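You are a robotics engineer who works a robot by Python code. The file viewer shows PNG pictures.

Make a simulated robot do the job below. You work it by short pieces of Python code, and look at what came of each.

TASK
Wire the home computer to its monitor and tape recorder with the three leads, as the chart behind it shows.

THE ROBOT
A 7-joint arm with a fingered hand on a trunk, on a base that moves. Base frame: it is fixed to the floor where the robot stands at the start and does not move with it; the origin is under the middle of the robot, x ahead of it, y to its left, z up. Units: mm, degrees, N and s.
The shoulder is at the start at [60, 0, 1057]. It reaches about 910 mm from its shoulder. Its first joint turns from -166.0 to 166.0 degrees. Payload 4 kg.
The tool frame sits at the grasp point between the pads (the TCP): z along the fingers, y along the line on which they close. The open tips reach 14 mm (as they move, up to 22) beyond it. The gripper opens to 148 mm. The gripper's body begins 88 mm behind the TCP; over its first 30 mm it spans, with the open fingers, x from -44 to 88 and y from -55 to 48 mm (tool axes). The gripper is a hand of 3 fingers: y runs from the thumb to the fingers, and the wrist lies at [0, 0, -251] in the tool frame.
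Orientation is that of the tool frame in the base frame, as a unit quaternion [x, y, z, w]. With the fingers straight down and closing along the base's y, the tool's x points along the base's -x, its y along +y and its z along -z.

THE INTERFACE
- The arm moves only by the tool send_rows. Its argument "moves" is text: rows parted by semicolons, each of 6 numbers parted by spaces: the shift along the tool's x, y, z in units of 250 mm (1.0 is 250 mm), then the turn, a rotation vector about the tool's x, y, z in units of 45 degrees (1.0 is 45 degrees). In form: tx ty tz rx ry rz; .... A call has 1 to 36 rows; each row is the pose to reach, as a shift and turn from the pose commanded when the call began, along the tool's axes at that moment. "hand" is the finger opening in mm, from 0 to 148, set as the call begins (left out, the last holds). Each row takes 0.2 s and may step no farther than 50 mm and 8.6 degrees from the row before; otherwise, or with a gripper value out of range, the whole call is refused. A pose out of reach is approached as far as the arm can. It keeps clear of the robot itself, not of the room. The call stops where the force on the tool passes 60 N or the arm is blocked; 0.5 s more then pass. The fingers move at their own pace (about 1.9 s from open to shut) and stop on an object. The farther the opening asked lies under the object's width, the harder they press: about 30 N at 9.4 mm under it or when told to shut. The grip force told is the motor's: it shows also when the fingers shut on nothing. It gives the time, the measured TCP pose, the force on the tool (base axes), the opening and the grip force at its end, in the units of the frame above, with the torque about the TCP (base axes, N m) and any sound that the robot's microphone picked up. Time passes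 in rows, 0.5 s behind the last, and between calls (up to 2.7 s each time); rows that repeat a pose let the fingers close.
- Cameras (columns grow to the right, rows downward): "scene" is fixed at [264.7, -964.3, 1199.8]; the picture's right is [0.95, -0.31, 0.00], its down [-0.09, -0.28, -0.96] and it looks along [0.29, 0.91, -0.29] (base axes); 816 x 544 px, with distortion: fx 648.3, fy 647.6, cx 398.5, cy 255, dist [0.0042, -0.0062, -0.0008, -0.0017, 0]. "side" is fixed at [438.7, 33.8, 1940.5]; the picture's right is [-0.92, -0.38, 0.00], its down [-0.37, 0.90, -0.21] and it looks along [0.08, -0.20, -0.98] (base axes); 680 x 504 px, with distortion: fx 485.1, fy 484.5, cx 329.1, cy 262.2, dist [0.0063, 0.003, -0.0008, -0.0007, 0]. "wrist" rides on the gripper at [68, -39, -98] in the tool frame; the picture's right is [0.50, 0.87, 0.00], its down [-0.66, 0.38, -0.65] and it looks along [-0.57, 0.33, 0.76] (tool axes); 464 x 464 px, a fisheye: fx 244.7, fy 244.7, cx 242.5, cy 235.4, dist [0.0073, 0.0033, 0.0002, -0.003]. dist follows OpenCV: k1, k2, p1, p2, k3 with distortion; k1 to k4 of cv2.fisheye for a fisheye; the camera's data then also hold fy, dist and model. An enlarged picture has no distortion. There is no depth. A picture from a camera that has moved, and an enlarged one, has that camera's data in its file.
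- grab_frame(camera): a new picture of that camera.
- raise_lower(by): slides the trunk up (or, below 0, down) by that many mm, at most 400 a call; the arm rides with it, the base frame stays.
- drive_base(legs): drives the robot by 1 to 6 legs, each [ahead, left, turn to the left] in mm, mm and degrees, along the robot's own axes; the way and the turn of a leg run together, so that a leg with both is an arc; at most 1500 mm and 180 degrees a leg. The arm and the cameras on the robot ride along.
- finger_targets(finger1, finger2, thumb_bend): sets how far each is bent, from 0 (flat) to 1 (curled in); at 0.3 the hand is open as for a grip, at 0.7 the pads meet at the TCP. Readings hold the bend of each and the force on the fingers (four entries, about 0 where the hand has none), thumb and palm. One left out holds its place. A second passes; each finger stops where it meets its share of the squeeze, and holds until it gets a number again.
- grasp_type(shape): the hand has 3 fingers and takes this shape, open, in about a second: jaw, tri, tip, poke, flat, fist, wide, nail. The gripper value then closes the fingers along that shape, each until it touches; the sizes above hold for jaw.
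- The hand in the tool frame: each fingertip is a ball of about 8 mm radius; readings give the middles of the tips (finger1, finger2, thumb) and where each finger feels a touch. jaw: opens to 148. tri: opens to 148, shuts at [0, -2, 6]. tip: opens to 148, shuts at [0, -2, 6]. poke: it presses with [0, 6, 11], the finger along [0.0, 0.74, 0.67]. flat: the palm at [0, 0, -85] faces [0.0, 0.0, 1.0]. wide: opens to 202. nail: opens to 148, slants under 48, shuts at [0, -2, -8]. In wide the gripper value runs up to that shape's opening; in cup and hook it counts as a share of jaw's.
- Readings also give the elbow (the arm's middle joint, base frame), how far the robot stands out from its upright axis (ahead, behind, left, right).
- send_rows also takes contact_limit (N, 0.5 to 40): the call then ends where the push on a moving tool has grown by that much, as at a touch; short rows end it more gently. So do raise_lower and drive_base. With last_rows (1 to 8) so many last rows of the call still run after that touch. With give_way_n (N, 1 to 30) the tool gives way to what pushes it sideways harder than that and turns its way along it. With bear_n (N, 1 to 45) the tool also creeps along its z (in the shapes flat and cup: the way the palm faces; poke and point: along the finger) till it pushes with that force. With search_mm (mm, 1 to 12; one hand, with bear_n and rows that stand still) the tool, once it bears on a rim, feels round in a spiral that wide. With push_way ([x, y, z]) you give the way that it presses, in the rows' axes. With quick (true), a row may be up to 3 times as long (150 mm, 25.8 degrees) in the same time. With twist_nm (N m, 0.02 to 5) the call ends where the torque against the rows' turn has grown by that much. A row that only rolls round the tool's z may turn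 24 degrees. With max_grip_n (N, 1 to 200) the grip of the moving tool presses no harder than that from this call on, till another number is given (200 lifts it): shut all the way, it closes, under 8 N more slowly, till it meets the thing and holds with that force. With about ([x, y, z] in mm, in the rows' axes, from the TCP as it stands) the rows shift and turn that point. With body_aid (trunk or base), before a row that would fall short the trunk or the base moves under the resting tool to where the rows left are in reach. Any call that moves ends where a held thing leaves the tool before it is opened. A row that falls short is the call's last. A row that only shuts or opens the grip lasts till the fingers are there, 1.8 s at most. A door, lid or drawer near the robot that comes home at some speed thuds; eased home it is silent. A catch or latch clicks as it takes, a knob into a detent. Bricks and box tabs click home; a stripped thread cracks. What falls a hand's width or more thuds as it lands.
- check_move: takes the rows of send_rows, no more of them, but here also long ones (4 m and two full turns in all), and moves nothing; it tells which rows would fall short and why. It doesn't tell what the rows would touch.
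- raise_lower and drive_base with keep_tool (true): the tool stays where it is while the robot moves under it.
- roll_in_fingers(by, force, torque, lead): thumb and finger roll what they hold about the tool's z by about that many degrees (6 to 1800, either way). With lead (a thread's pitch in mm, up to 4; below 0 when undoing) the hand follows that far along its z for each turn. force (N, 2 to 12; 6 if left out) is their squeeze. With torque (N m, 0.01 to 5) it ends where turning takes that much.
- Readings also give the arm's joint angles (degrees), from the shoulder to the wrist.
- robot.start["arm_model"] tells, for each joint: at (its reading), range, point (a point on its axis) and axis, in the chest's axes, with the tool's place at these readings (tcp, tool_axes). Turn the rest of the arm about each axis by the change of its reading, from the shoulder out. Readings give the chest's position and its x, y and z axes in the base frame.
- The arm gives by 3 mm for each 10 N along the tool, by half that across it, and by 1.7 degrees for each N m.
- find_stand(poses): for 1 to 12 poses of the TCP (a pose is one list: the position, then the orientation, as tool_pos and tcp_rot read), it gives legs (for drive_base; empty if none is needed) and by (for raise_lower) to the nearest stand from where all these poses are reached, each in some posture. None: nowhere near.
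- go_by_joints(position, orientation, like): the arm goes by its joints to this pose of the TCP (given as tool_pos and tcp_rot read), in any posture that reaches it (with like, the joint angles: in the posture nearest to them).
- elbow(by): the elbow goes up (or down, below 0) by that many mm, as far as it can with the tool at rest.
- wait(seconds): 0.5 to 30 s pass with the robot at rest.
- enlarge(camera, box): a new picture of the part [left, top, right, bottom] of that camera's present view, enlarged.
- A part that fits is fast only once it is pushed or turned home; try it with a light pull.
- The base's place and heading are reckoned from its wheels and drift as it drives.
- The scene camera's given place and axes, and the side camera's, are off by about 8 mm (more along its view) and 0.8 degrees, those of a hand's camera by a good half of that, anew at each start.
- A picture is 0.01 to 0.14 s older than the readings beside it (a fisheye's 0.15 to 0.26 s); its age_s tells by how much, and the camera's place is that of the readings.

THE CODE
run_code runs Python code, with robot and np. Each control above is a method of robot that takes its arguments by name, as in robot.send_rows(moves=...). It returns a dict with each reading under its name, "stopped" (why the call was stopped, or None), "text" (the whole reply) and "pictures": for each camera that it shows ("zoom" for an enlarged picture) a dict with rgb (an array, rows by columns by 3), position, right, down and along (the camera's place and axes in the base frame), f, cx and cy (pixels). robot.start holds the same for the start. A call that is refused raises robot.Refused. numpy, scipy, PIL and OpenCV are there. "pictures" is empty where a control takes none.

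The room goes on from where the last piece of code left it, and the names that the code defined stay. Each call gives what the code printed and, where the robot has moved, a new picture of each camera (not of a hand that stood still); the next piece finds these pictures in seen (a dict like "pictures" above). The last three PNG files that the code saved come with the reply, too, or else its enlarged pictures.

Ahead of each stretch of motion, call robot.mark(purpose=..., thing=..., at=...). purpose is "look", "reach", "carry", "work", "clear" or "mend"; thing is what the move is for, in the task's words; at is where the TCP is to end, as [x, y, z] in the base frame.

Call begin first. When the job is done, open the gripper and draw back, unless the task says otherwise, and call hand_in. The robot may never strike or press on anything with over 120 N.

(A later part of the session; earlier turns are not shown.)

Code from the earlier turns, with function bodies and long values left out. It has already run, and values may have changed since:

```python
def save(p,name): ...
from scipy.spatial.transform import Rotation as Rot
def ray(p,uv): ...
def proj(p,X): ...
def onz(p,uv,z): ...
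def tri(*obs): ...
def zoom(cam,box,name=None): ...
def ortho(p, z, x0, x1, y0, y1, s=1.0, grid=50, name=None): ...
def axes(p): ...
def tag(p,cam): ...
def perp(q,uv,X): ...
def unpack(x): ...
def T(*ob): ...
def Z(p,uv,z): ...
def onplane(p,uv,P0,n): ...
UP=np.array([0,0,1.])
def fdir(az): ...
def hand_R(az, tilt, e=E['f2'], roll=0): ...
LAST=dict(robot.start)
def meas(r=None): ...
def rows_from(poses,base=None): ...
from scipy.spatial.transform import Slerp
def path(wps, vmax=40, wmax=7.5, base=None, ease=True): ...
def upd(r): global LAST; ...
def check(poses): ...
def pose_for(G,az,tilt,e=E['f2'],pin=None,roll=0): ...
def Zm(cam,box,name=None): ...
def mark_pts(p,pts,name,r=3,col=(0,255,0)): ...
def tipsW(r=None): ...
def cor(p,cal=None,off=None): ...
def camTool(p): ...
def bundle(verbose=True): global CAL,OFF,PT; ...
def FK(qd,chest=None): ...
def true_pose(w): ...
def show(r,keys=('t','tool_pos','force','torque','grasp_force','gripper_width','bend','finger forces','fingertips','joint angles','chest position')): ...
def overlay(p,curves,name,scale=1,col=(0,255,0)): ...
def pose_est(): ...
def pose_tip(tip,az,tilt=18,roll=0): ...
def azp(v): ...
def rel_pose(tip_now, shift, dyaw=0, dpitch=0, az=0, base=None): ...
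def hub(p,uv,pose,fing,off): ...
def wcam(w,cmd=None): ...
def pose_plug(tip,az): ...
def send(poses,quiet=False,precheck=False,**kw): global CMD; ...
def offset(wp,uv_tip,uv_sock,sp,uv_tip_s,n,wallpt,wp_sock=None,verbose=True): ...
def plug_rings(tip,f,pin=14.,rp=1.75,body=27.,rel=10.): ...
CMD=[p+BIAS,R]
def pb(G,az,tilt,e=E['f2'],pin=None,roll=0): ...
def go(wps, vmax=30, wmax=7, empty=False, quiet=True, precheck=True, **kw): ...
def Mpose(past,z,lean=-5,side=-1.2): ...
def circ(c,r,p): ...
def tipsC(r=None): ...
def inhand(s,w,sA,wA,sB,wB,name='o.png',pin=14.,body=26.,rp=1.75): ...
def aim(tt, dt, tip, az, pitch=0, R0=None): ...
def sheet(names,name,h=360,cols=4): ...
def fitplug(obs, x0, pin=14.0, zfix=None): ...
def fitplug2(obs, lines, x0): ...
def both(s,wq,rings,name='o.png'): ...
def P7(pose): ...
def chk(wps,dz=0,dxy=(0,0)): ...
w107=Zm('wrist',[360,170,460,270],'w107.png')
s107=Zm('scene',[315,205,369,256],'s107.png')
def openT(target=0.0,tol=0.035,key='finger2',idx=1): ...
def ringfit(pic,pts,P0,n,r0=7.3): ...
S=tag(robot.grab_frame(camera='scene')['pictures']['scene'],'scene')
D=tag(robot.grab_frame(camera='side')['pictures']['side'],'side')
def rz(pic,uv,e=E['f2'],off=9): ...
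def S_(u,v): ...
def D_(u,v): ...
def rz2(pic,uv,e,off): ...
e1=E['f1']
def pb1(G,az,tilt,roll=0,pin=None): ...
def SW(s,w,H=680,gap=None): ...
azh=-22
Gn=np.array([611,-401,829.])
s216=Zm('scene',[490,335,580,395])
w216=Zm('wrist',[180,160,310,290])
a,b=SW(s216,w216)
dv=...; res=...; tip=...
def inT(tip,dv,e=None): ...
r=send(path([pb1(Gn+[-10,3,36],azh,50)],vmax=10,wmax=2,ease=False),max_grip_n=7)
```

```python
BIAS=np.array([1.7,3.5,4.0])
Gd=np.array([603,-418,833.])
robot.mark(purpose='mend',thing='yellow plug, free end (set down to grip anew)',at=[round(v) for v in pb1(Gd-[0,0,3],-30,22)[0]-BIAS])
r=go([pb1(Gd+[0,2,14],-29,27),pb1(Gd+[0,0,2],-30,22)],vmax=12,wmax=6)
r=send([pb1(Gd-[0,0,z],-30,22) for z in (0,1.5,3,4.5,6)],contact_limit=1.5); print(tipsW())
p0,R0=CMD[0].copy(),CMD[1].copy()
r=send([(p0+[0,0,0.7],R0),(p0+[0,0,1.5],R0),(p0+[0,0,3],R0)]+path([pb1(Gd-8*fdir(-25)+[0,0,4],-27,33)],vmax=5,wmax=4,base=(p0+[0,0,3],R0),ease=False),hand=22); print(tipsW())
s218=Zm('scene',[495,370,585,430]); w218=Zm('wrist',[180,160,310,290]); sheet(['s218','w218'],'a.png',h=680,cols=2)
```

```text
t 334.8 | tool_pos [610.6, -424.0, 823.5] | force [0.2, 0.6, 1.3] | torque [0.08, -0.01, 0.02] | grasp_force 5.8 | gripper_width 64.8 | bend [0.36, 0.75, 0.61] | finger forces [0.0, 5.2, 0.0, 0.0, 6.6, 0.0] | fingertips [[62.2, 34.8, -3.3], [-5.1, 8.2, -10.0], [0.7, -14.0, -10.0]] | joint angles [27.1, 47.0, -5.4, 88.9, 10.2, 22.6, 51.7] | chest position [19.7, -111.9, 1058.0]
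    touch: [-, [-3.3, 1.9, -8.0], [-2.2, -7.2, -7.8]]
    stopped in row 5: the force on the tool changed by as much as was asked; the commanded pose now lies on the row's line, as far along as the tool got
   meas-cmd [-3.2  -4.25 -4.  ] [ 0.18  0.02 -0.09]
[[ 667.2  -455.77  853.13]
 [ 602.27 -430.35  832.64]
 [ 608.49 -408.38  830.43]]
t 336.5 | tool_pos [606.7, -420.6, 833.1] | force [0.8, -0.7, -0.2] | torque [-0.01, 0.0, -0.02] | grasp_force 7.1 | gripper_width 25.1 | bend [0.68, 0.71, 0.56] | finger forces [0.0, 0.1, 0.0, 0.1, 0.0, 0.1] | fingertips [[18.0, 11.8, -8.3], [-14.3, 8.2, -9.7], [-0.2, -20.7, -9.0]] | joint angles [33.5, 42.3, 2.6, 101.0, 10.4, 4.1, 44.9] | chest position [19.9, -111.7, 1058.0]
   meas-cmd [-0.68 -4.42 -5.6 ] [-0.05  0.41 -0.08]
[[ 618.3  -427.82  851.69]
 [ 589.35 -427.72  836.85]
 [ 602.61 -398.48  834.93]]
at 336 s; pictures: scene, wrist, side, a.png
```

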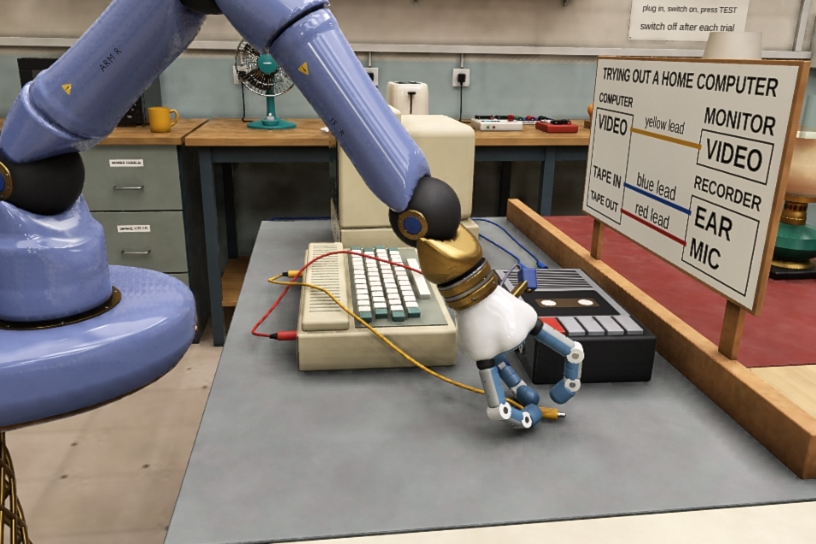

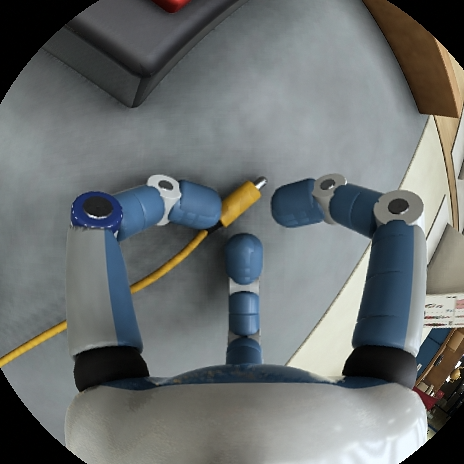

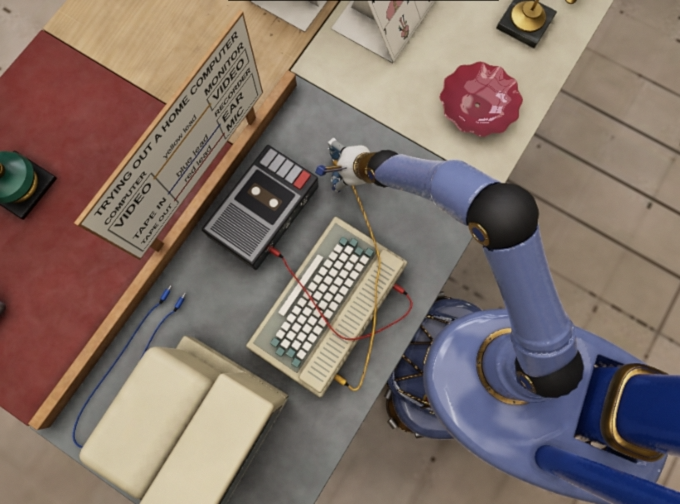

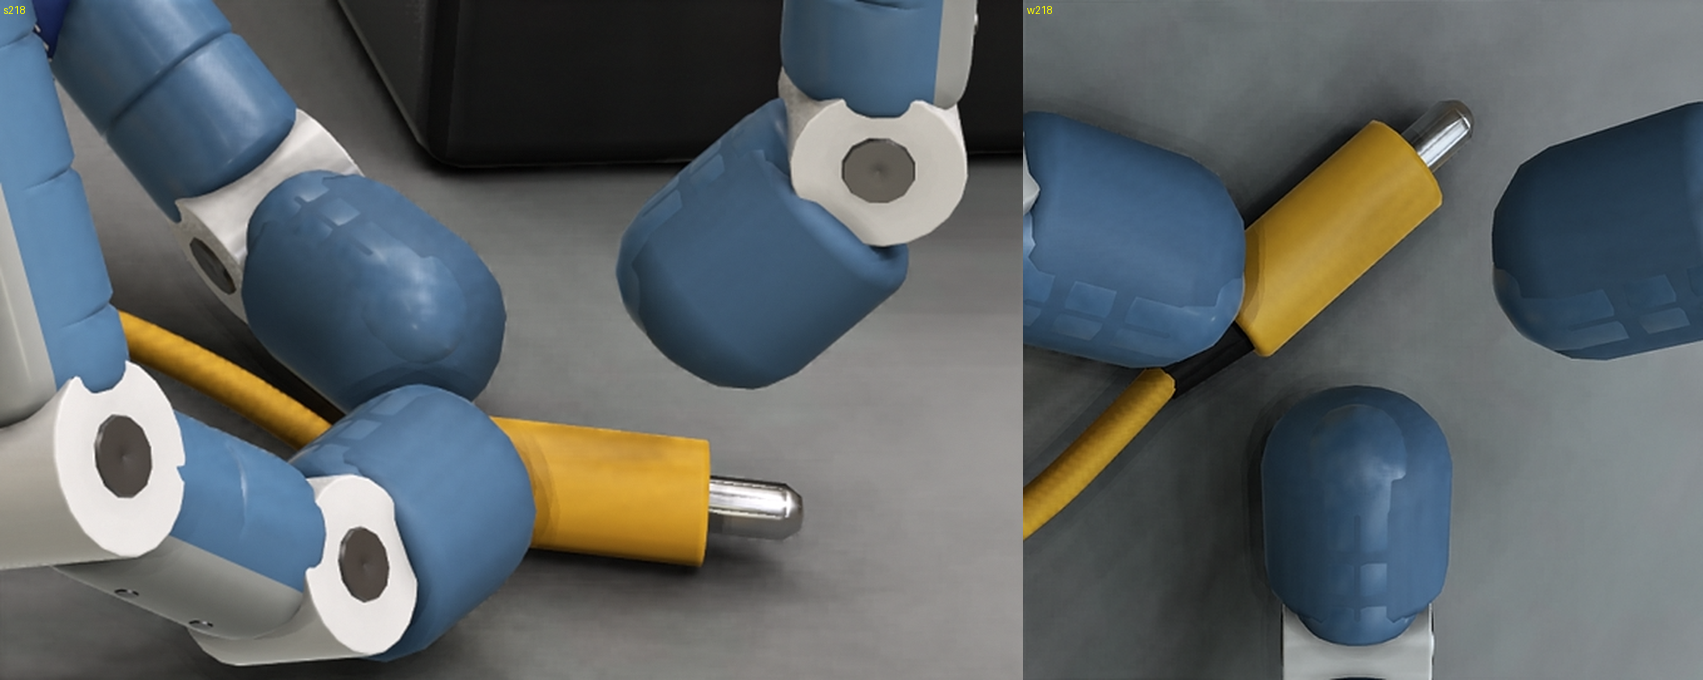

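```python
a,b=SW(s218,w218)
tip,dv,res=fitplug2([a(804,511)+(0,),b(1467,106)+(0,),a(706,503)+(9,),b(1243,333)+(35,)],[a(560,487)+(1,),b(1330,238)+(1,)],[630,-430,826,-25,0]); print(tip,azp(dv),res)
both(s218,w218,plug_rings(tip,dv,9,2.75,26),'o.png')
tw=tipsW(); mid=(tw[1]+tw[2])/2; print(mid,(tip-mid)@fdir(azp(dv)[0])-9,(tip-mid)@np.cross(UP,dv))
```

```text
[ 632.01 -429.    823.48] (np.float64(-23.21), np.float64(-1.15)) [ 1.  -0.5  0.3 -1.3  0.7 -0.7  1.3 -0.6  0.4 -1.   0.5 -0.2 -0.   0.2]
[ 595.98 -413.1   835.89] 30.381825324933075 -0.42466736357238005
at 336 s; pictures: o.png
```

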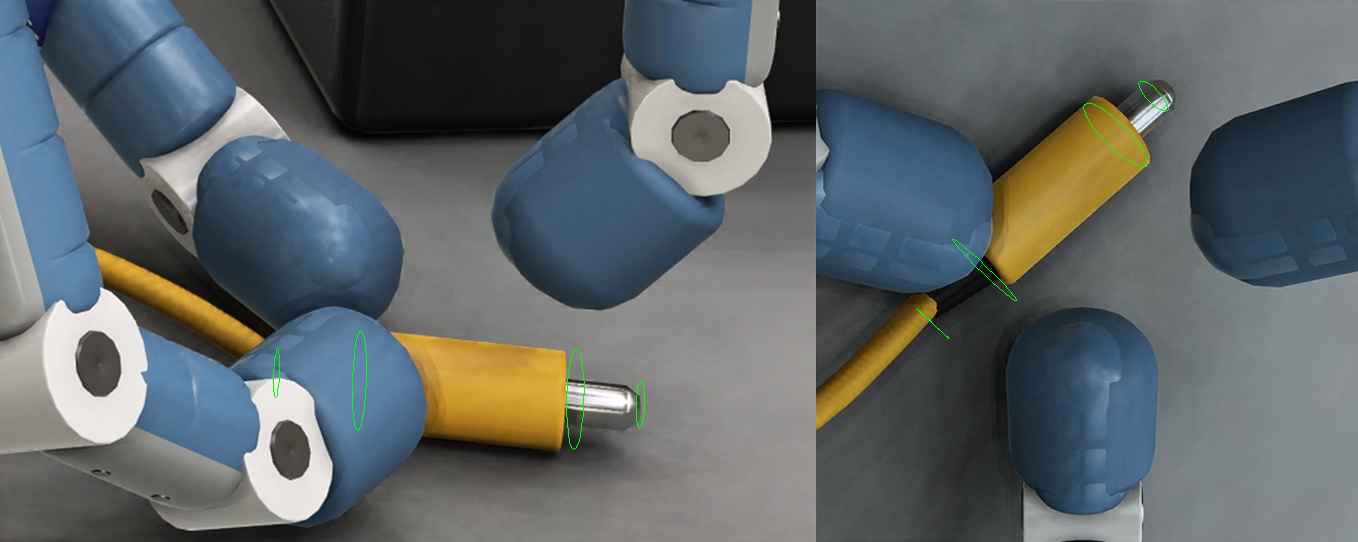

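```python
f=fdir(-24); azh=-25
BIAS=np.array([0.7,4.3,5.0])
G=mid-2.0*f+1.0*f; G[2]=834.5     # PINN1 lies 1 mm ahead of the open tips' middle
robot.mark(purpose='reach',thing='yellow plug, free end',at=[round(v) for v in pb1(G-[0,0,4],azh,33)[0]-BIAS])
r=send([pb1(G-[0,0,z],azh,33) for z in (0,1.5,3,4.2,5.4,6.6,7.8)],contact_limit=2.5); tw=tipsW(); print(tw); mid=(tw[1]+tw[2])/2; print(mid,(tip-mid)@f-9,(tip-mid)@np.cross(UP,dv))
s219=Zm('scene',[495,370,585,430]); w219=Zm('wrist',[180,160,310,290]); both(s219,w219,plug_rings(tip,dv,9,2.75,26),'o.png')
```

```text
t 338.4 | tool_pos [604.2, -417.2, 828.1] | force [-0.5, -0.2, 1.1] | torque [0.02, -0.01, -0.01] | grasp_force 0.2 | gripper_width 21.9 | bend [0.7, 0.7, 0.57] | finger forces [0.1, 0.2, 0.0, 0.0, 0.8, 0.0] | fingertips [[17.0, 9.1, -7.6], [-16.7, 8.7, -7.5], [1.0, -18.8, -8.1]] | joint angles [35.8, 42.7, 5.2, 102.0, 9.4, 3.1, 43.1] | chest position [19.7, -111.9, 1058.0]
    touch: [-, -, [-3.9, -41.5, -6.4]]
    stopped in row 7: the force on the tool changed by as much as was asked; the commanded pose now lies on the row's line, as far along as the tool got
   meas-cmd [-1.67 -4.1  -5.  ] [ 0.04  0.34 -0.14]
[[ 615.45 -421.76  844.9 ]
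 [ 586.08 -426.24  828.98]
 [ 600.87 -397.1   830.28]]
[ 593.47 -411.67  829.63] 33.25095351031913 -0.7504936444744675
at 338 s; pictures: scene, wrist, side, o.png
```

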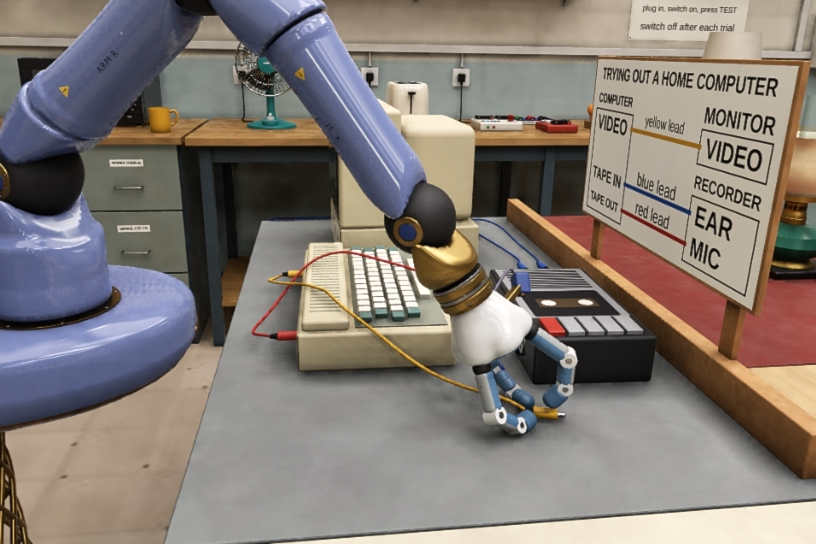

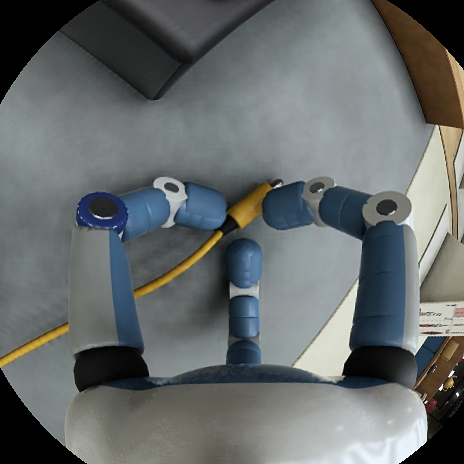

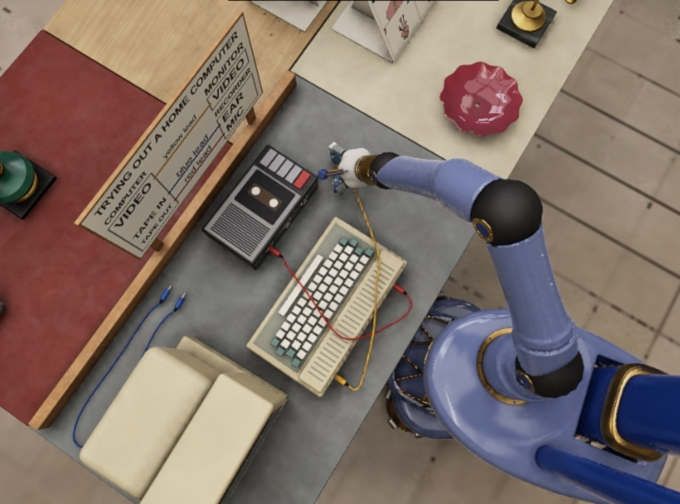

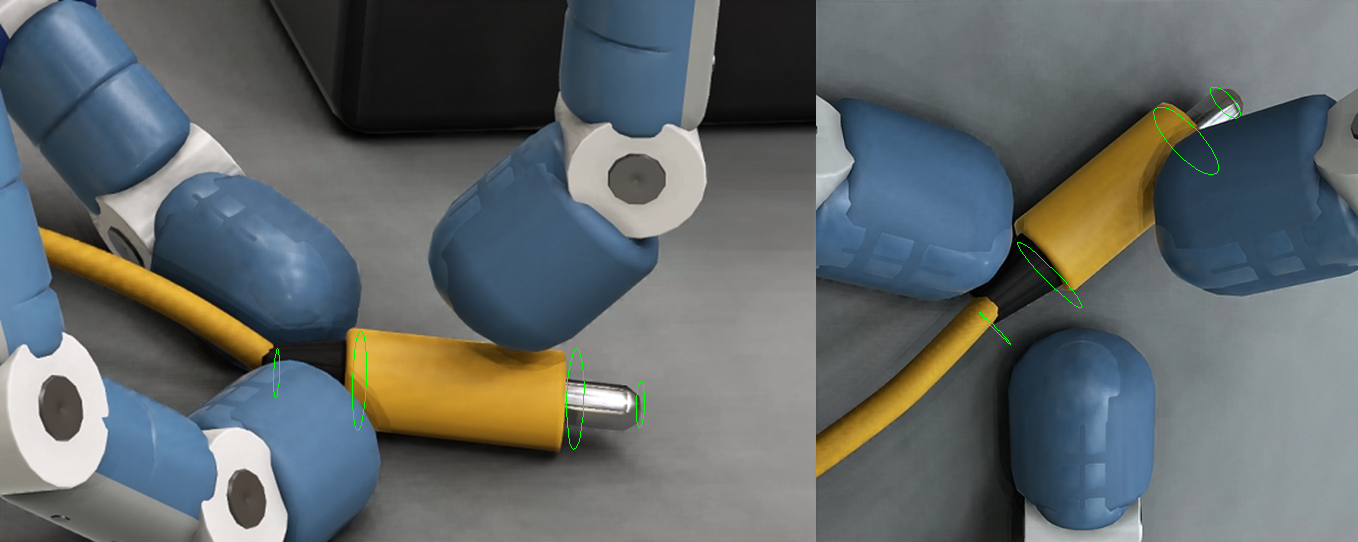

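```python
p0,R0=CMD[0].copy(),CMD[1].copy()
r=send([(p0-[0,0,z],R0) for z in (0.8,1.6,2.3,2.7,2.7,2.7)],hand=0,max_grip_n=8); tw=tipsW(); print(tw); mid=(tw[1]+tw[2])/2; print(mid,(tip-mid)@f-9,(tip-mid)@np.cross(UP,dv))
s220=Zm('scene',[495,370,585,430]); w220=Zm('wrist',[180,160,310,290]); both(s220,w220,plug_rings(tip,dv,9,2.75,26),'o.png')
```

```text
t 340.6 | tool_pos [602.2, -416.5, 825.1] | force [0.1, -0.4, 2.8] | torque [0.01, -0.01, 0.02] | grasp_force 8.0 | gripper_width 7.3 | bend [0.75, 0.73, 0.61] | finger forces [4.2, 6.7, 0.0, 0.1, 7.1, 0.0] | fingertips [[8.3, 5.1, -10.6], [-8.3, 6.5, -8.0], [-0.8, -12.5, -8.8]] | joint angles [35.7, 42.9, 5.1, 102.0, 9.4, 2.8, 43.1] | chest position [19.6, -111.8, 1058.1]
    mean force: [0.08, -0.26, 2.44]
    touch: [[3.6, 1.6, -4.0], [-5.9, 0.2, -0.7], [-3.1, -7.6, -2.5]]
   meas-cmd [-3.67 -3.4  -5.3 ] [-0.08  0.2  -0.14]
[[ 604.3  -417.74  839.29]
 [ 591.13 -422.09  829.71]
 [ 597.03 -402.55  828.7 ]]
[ 594.08 -412.32  829.2 ] 32.43401341071567 -0.3915640125050776
at 341 s; pictures: scene, wrist, side, o.png
```

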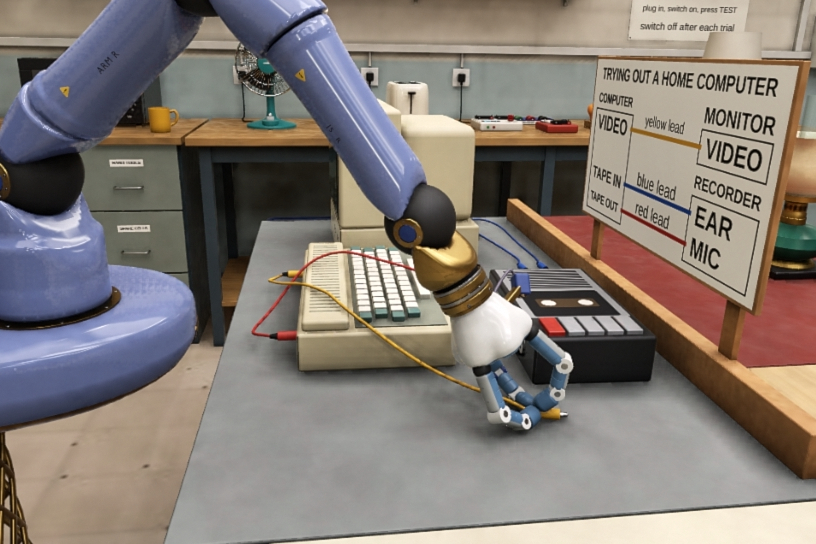

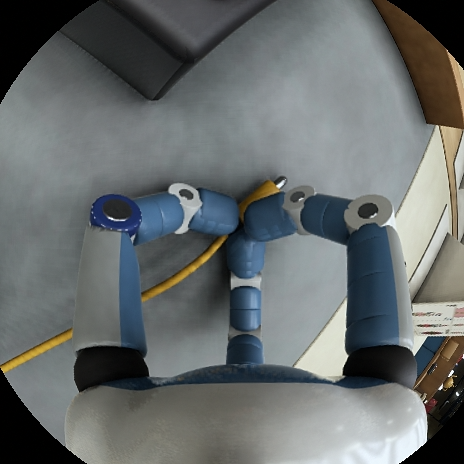

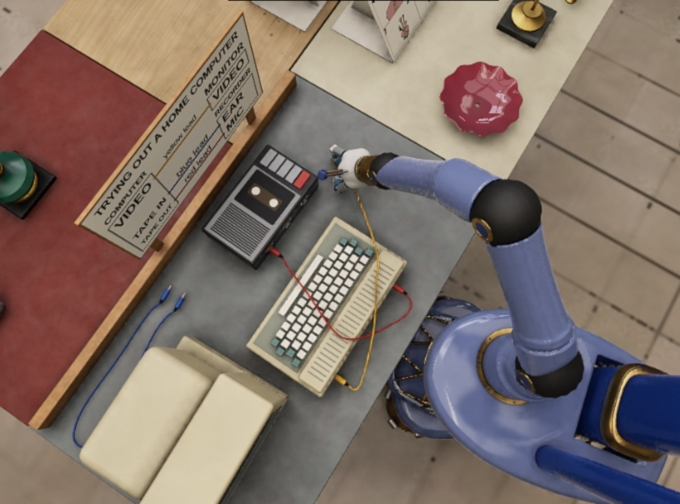

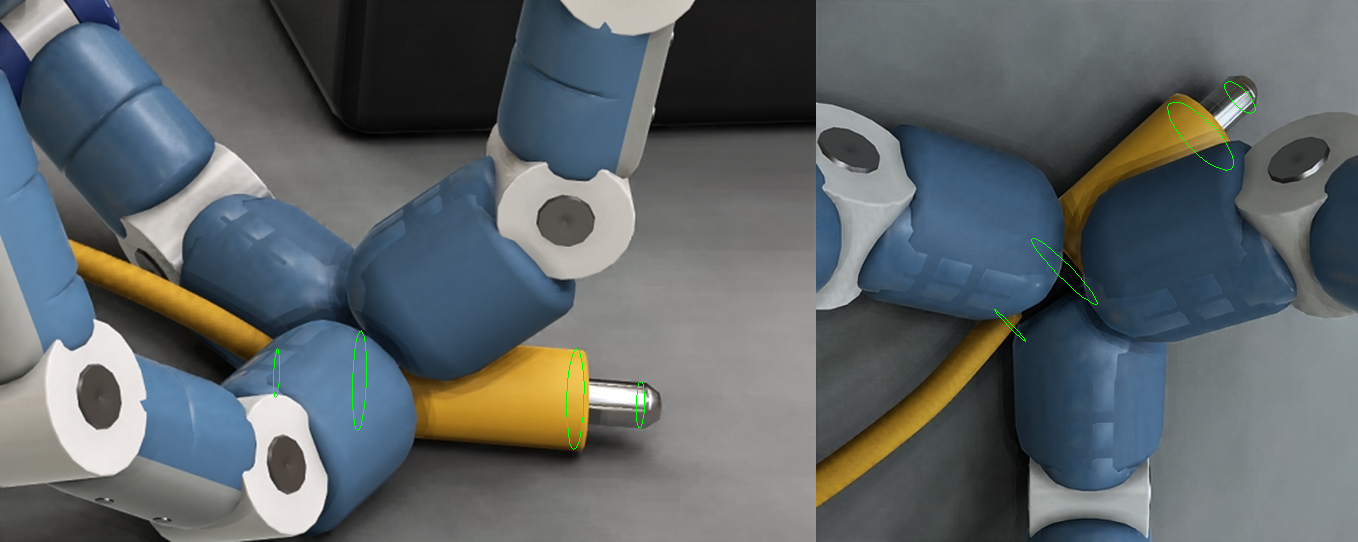

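```python
Gn=mid.copy(); BIAS=np.array([2.5,3.8,5.0])
robot.mark(purpose='carry',thing='yellow plug, free end',at=[round(v) for v in pb1(Gn+[0,0,24],azh,42)[0]-BIAS])
p0,R0=CMD[0].copy(),CMD[1].copy()
r=go([(p0+[0,0,8],R0),pb1(Gn+[-2,1,26],azh,42)],vmax=8,wmax=3); show(r); print(CMD[0]-meas()[0])
s221=Zm('scene',[490,350,580,410]); w221=Zm('wrist',[180,150,310,280]); sheet(['s221','w221'],'a.png',h=680,cols=2)
```

```text
t 342.0 | tool_pos [602.6, -416.6, 854.8] | force [-1.4, 0.6, -0.7] | torque [0.0, -0.01, 0.01] | grasp_force 5.8 | gripper_width 3.9 | bend [0.76, 0.73, 0.62] | finger forces [0.0, 6.1, 0.1, 0.0, 4.8, 0.1] | fingertips [[4.8, 2.9, -10.5], [-8.6, 6.1, -7.1], [-0.6, -11.1, -7.4]] | joint angles [42.6, 39.4, 12.8, 109.7, 7.5, -9.8, 42.0] | chest position [19.7, -111.8, 1058.1]
    touch: [-, [-4.5, 0.8, -2.8], [-2.3, -6.4, -2.7]]
[2.29 4.27 4.88]
at 342 s; pictures: scene, wrist, side, a.png
```

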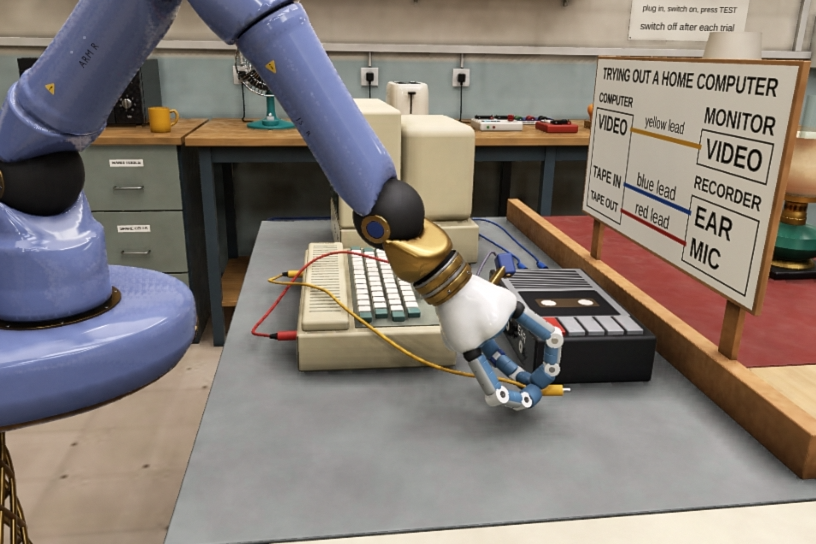

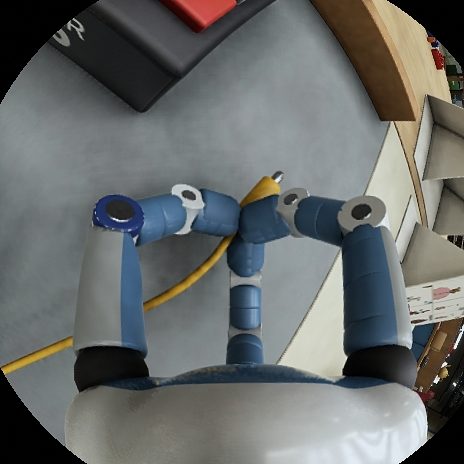

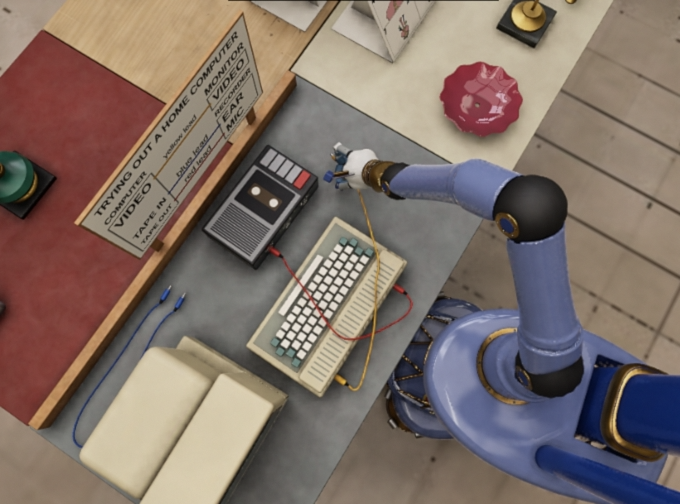

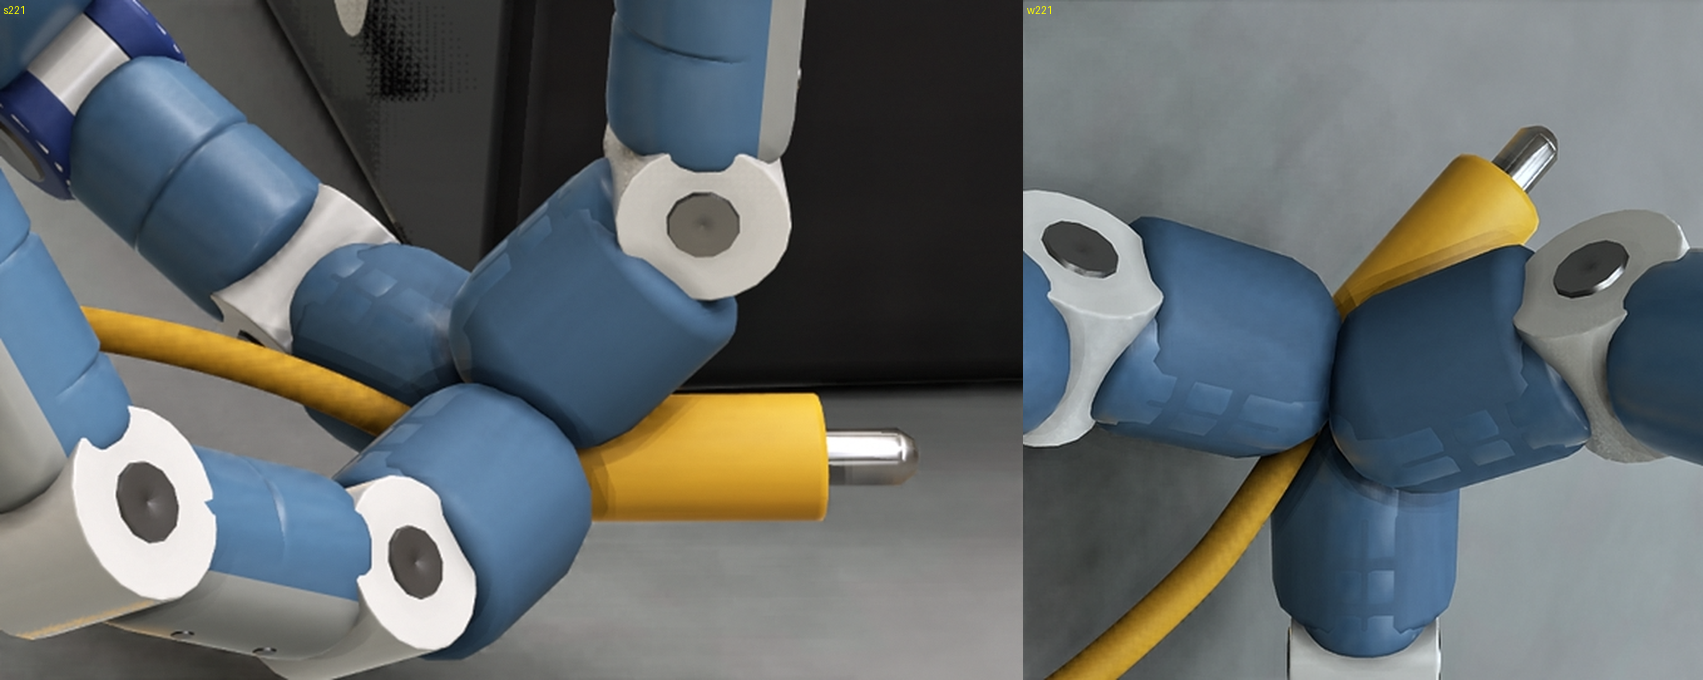

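```python
a,b=SW(s221,w221)
tip,dv,res=fitplug2([a(919,456)+(0,),b(1546,131)+(0,),a(824,457)+(9,),b(1500,197)+(9,)],[a(620,457)+(1,),b(1400,305)+(0.5,),b(1300,430)+(0.5,)],[630,-425,850,-15,0]); print(tip,azp(dv),res)
both(s221,w221,plug_rings(tip,dv,9,2.75,26),'o.png')
tt,dt=inT(tip,dv)
uvm=proj(cor(S),[[523,270,841]])[0]; print(uvm)
s222=Zm('scene',[uvm[0]-30,uvm[1]-25,uvm[0]+30,uvm[1]+15]); uvd=proj(cor(D),[[480,270,841]])[0]; d222=Zm('side',[uvd[0]-90,uvd[1]-100,uvd[0]+90,uvd[1]+35]); sheet(['s222','d222'],'a.png',h=680,cols=2)
o,d_=ray(cor(w107),(196,220)); print(T((w107,(196,220)),(s107,(335,327))))
```

```text
[ 634.83 -428.16  853.36] (np.float64(-19.51), np.float64(3.12)) [ 0.5 -0.1  0.3 -0.7 -0.1 -0.2  0.5 -0.1  0.3 -0.2  0.5 -0.4  0.   0.2  0.1]
tip r,l,z [24.5  3.4 23.7] rho 38.5 yaw 5.9 d 33.7 axis off mid [[-3.5 -0.9  4.5]] mid l -0.1
[334.71 235.05]
(array([524.7, 273.3, 839.1]), array([0.7, 0.7]))
at 342 s; pictures: o.png, a.png
```

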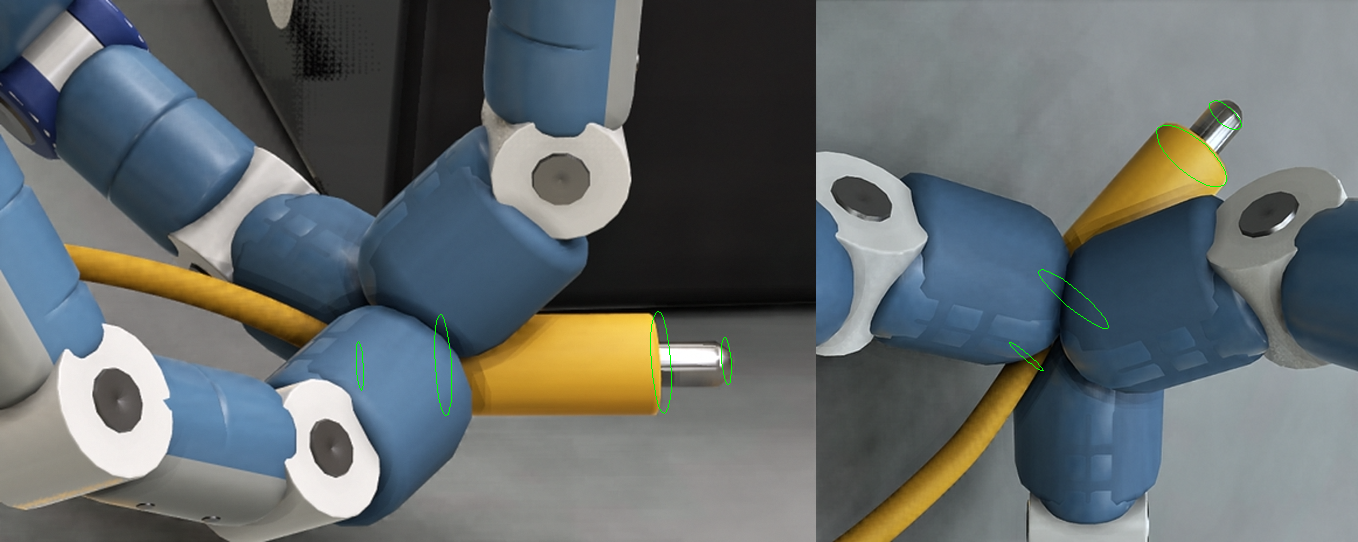

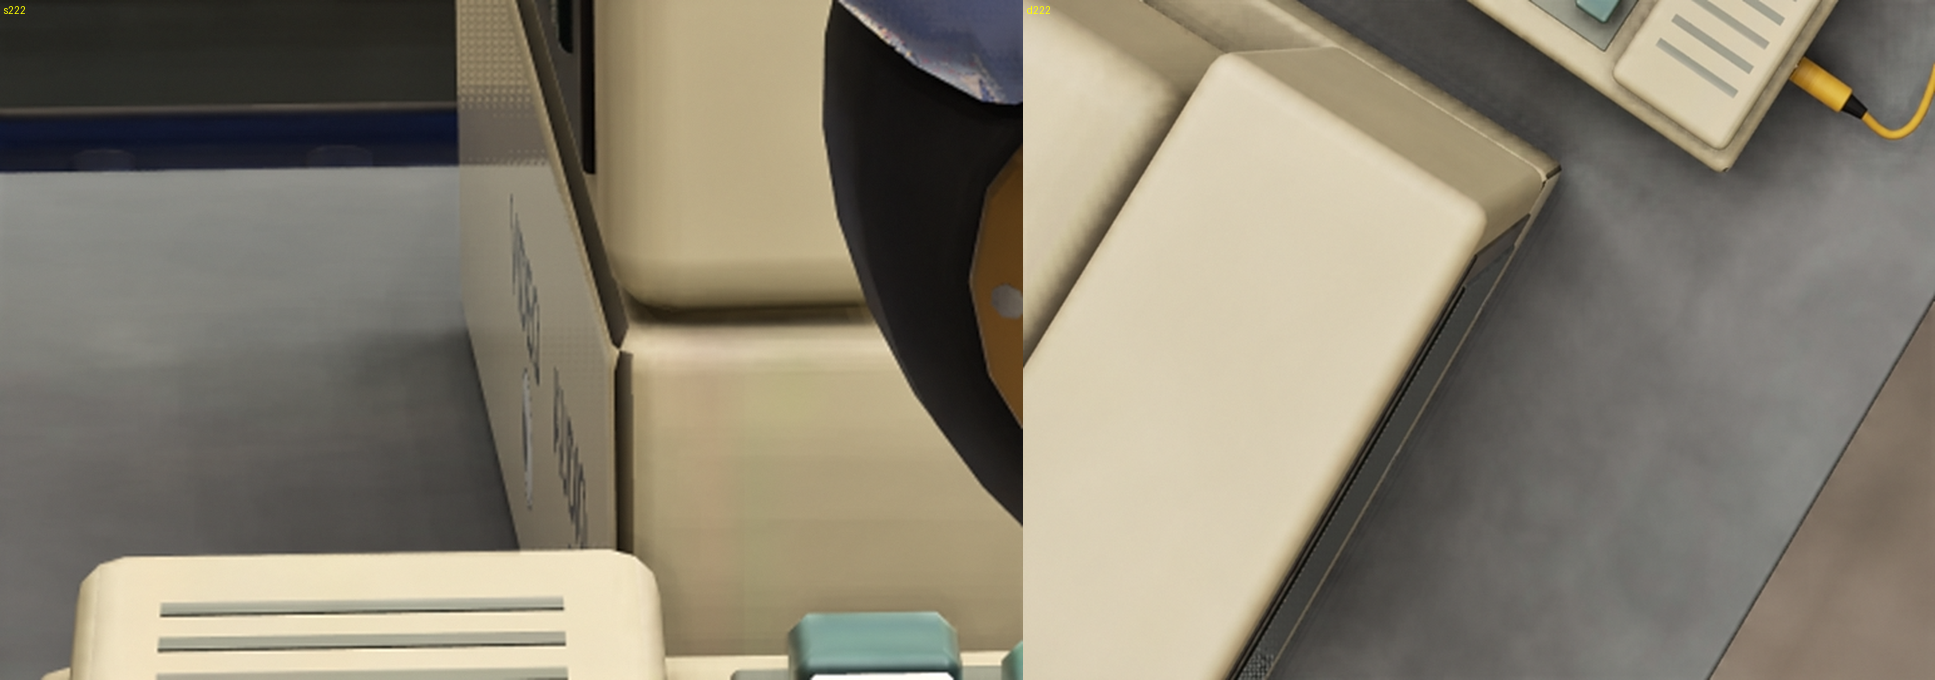

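```python
azM=-7.3; nM=fdir(azM); lM=np.cross(UP,nM); VM=np.array([524.5,272.5,840.5])
BIAS=np.array([1.5,2.5,4.0])
pre=aim(tt,dt,VM-30*nM+[0,0,8],azM,2.5)
Rm=pre[1]; R0=CMD[1]; sl=Slerp([0,1],Rot.from_matrix([R0,Rm])); Rs=lambda s: sl(s).as_matrix()
wps=[(np.array([592,-398,935.]),Rs(0.1)),(np.array([545,-225,1003.]),Rs(0.4)),(np.array([492,-70,1008.]),Rs(0.7)),(np.array([442,85,990.]),Rs(0.9)),(np.array([440,215,930.]),Rs(1)),(pre[0]+[-4,-3,22],Rm),pre]
pa=path(wps,vmax=34,wmax=6); print(len(pa),pre[0]); print(robot.check_move(moves=rows_from(pa))['text'])
print([np.round(p+R@tt).tolist() for p,R in pa[10:]])
```

```text
28 [462.32 283.3  854.31]
every row is in reach
fingertips at the last pose, as now bent (base frame): [[460.0, 280.0, 862.0], [453.0, 273.0, 853.0], [456.0, 291.0, 853.0]]
[[558.0, -171.0, 1005.0], [547.0, -140.0, 1006.0], [536.0, -108.0, 1006.0], [526.0, -77.0, 1006.0], [514.0, -46.0, 1005.0], [502.0, -16.0, 1003.0], [490.0, 15.0, 999.0], [481.0, 46.0, 994.0], [476.0, 78.0, 989.0], [475.0, 110.0, 980.0], [475.0, 140.0, 967.0], [474.0, 169.0, 952.0], [474.0, 198.0, 936.0], [475.0, 226.0, 919.0], [482.0, 253.0, 902.0], [491.0, 274.0, 879.0], [495.0, 278.0, 861.0], [496.0, 279.0, 853.0]]
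at 342 s; pictures: scene, wrist, side
```

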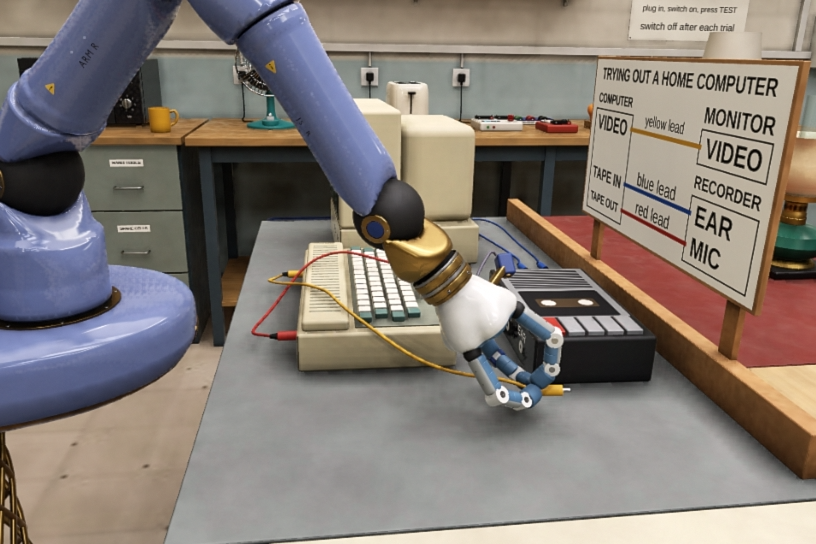

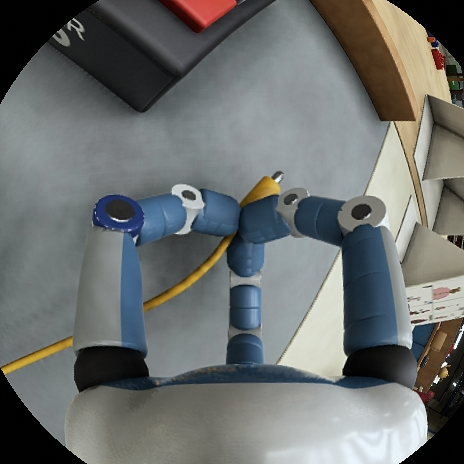

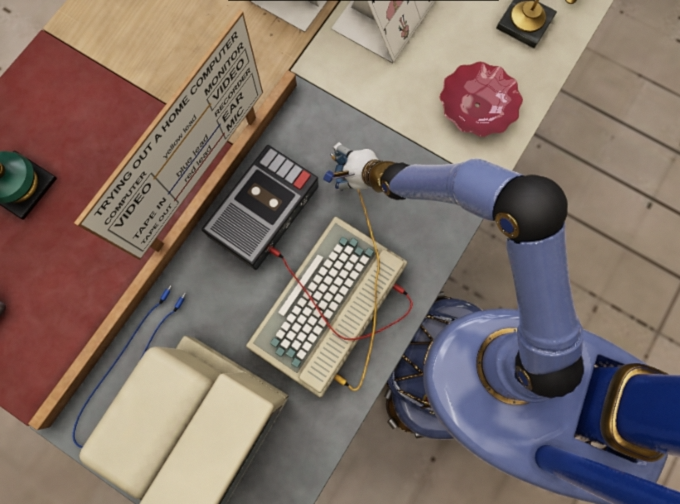

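```python
robot.mark(purpose='carry',thing='yellow plug to monitor VIDEO',at=[round(v) for v in pre[0]-BIAS])
r=send(pa); print(CMD[0]-meas()[0])
s223=Zm('scene',[295,205,355,245]); w223=Zm('wrist',[220,100,350,230]); sheet(['s223','w223'],'a.png',h=680,cols=2)
```

```text
t 349.6 | tool_pos [462.3, 281.5, 850.0] | force [0.3, 0.1, 0.0] | torque [0.01, 0.01, 0.04] | grasp_force 7.9 | gripper_width 2.2 | bend [0.76, 0.73, 0.63] | finger forces [0.0, 8.3, 0.1, 0.0, 7.0, 0.0] | fingertips [[4.8, 2.9, -10.5], [-8.6, 6.1, -7.1], [-0.7, -9.8, -8.2]] | joint angles [-27.0, 57.6, 51.0, 98.7, 86.9, -76.6, 12.4] | chest position [19.8, -112.0, 1060.2]
    touch: [-, [-3.7, 0.3, -2.4], [-1.1, -5.0, -3.0]]
   meas-cmd [-0.02 -1.8  -4.31] [ 0.02  0.07 -0.1 ]
[0.02 1.8  4.31]
at 350 s; pictures: scene, wrist, side, a.png
```

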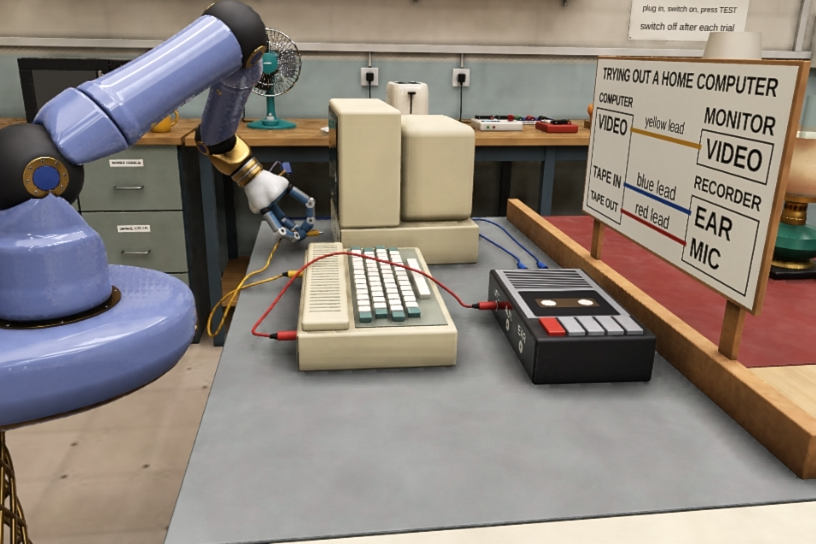

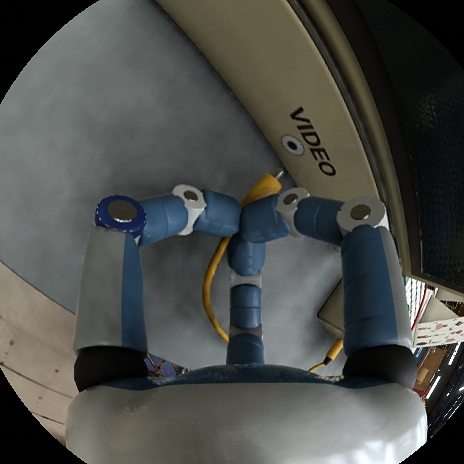

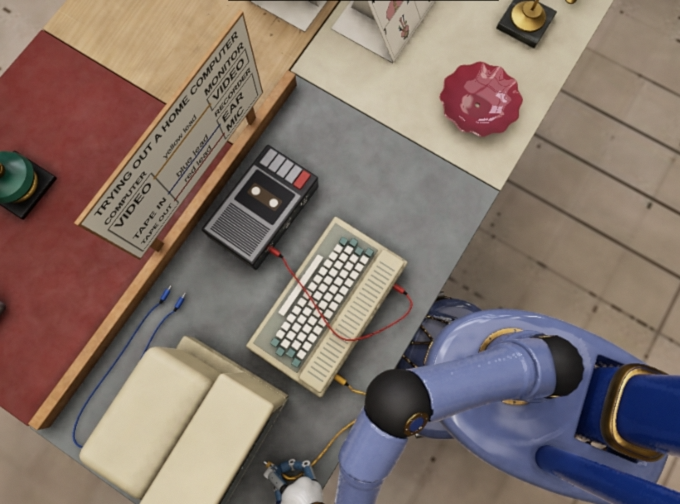

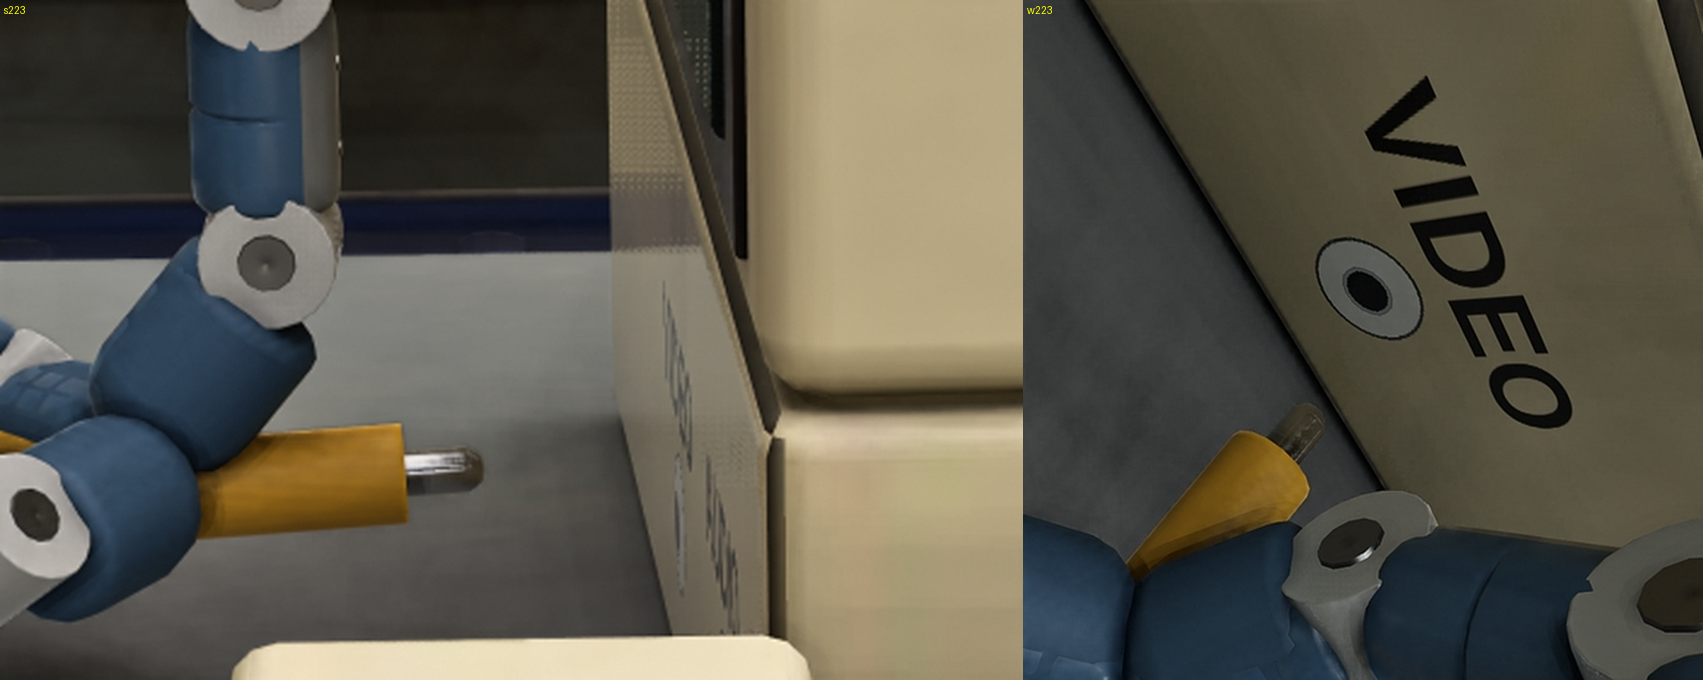

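```python
a,b=SW(s223,w223)
tip,dv,res=fitplug2([a(484,469)+(0,),b(1313,409)+(0,),a(404,473)+(9,)],[a(260,484)+(1,),b(1272,468)+(1,),b(1160,578)+(0.3,)],[495,277,848,-7,2]); print(tip,azp(dv),res)
tt,dt=inT(tip,dv)
Vs,e_=T(a(680,523),b(1368,289)); print(Vs,e_)
# wall bottom edge from the wrist picture
A_=Z(*b(1085,0),Vs[2]-21.2); B_=Z(*b(1388,488),Vs[2]-21.2); print(A_,B_,azp(np.cross(A_-B_,UP)),(A_-Vs)@nM,(B_-Vs)@nM)
th=np.linspace(0,2*np.pi,33); ring=lambda C,n,r:[C+r*(np.outer(np.cos(th),np.cross(UP,n))+np.outer(np.sin(th),UP))]
both(s223,w223,plug_rings(tip,dv,9,2.75,26)+ring(Vs,nM,8.7),'o.png')
print((Vs-tip)@nM,(Vs-tip)@lM,(Vs-tip)[2])
```

```text
[500.73 274.26 846.64] (np.float64(-7.36), np.float64(2.49)) [-0.1  0.1  0.1 -0.2 -0.3  0.1  0.3 -0.1 -0.  -0.  -0.5  0.5]
tip r,l,z [27.3  1.8 28.2] rho 38.5 yaw 6.0 d 38.5 axis off mid [[-4.8 -2.4  6.4]] mid l -0.7
[523.7 271.5 839. ] [0.1 0.1]
[529.8 318.6 817.8] [518.6 228.9 817.8] (np.float64(-7.12), np.float64(0.0)) 0.06581303467547994 0.3542906692083562
23.133569259256028 0.1829737000735186 -7.635513639884948
at 350 s; pictures: o.png
```

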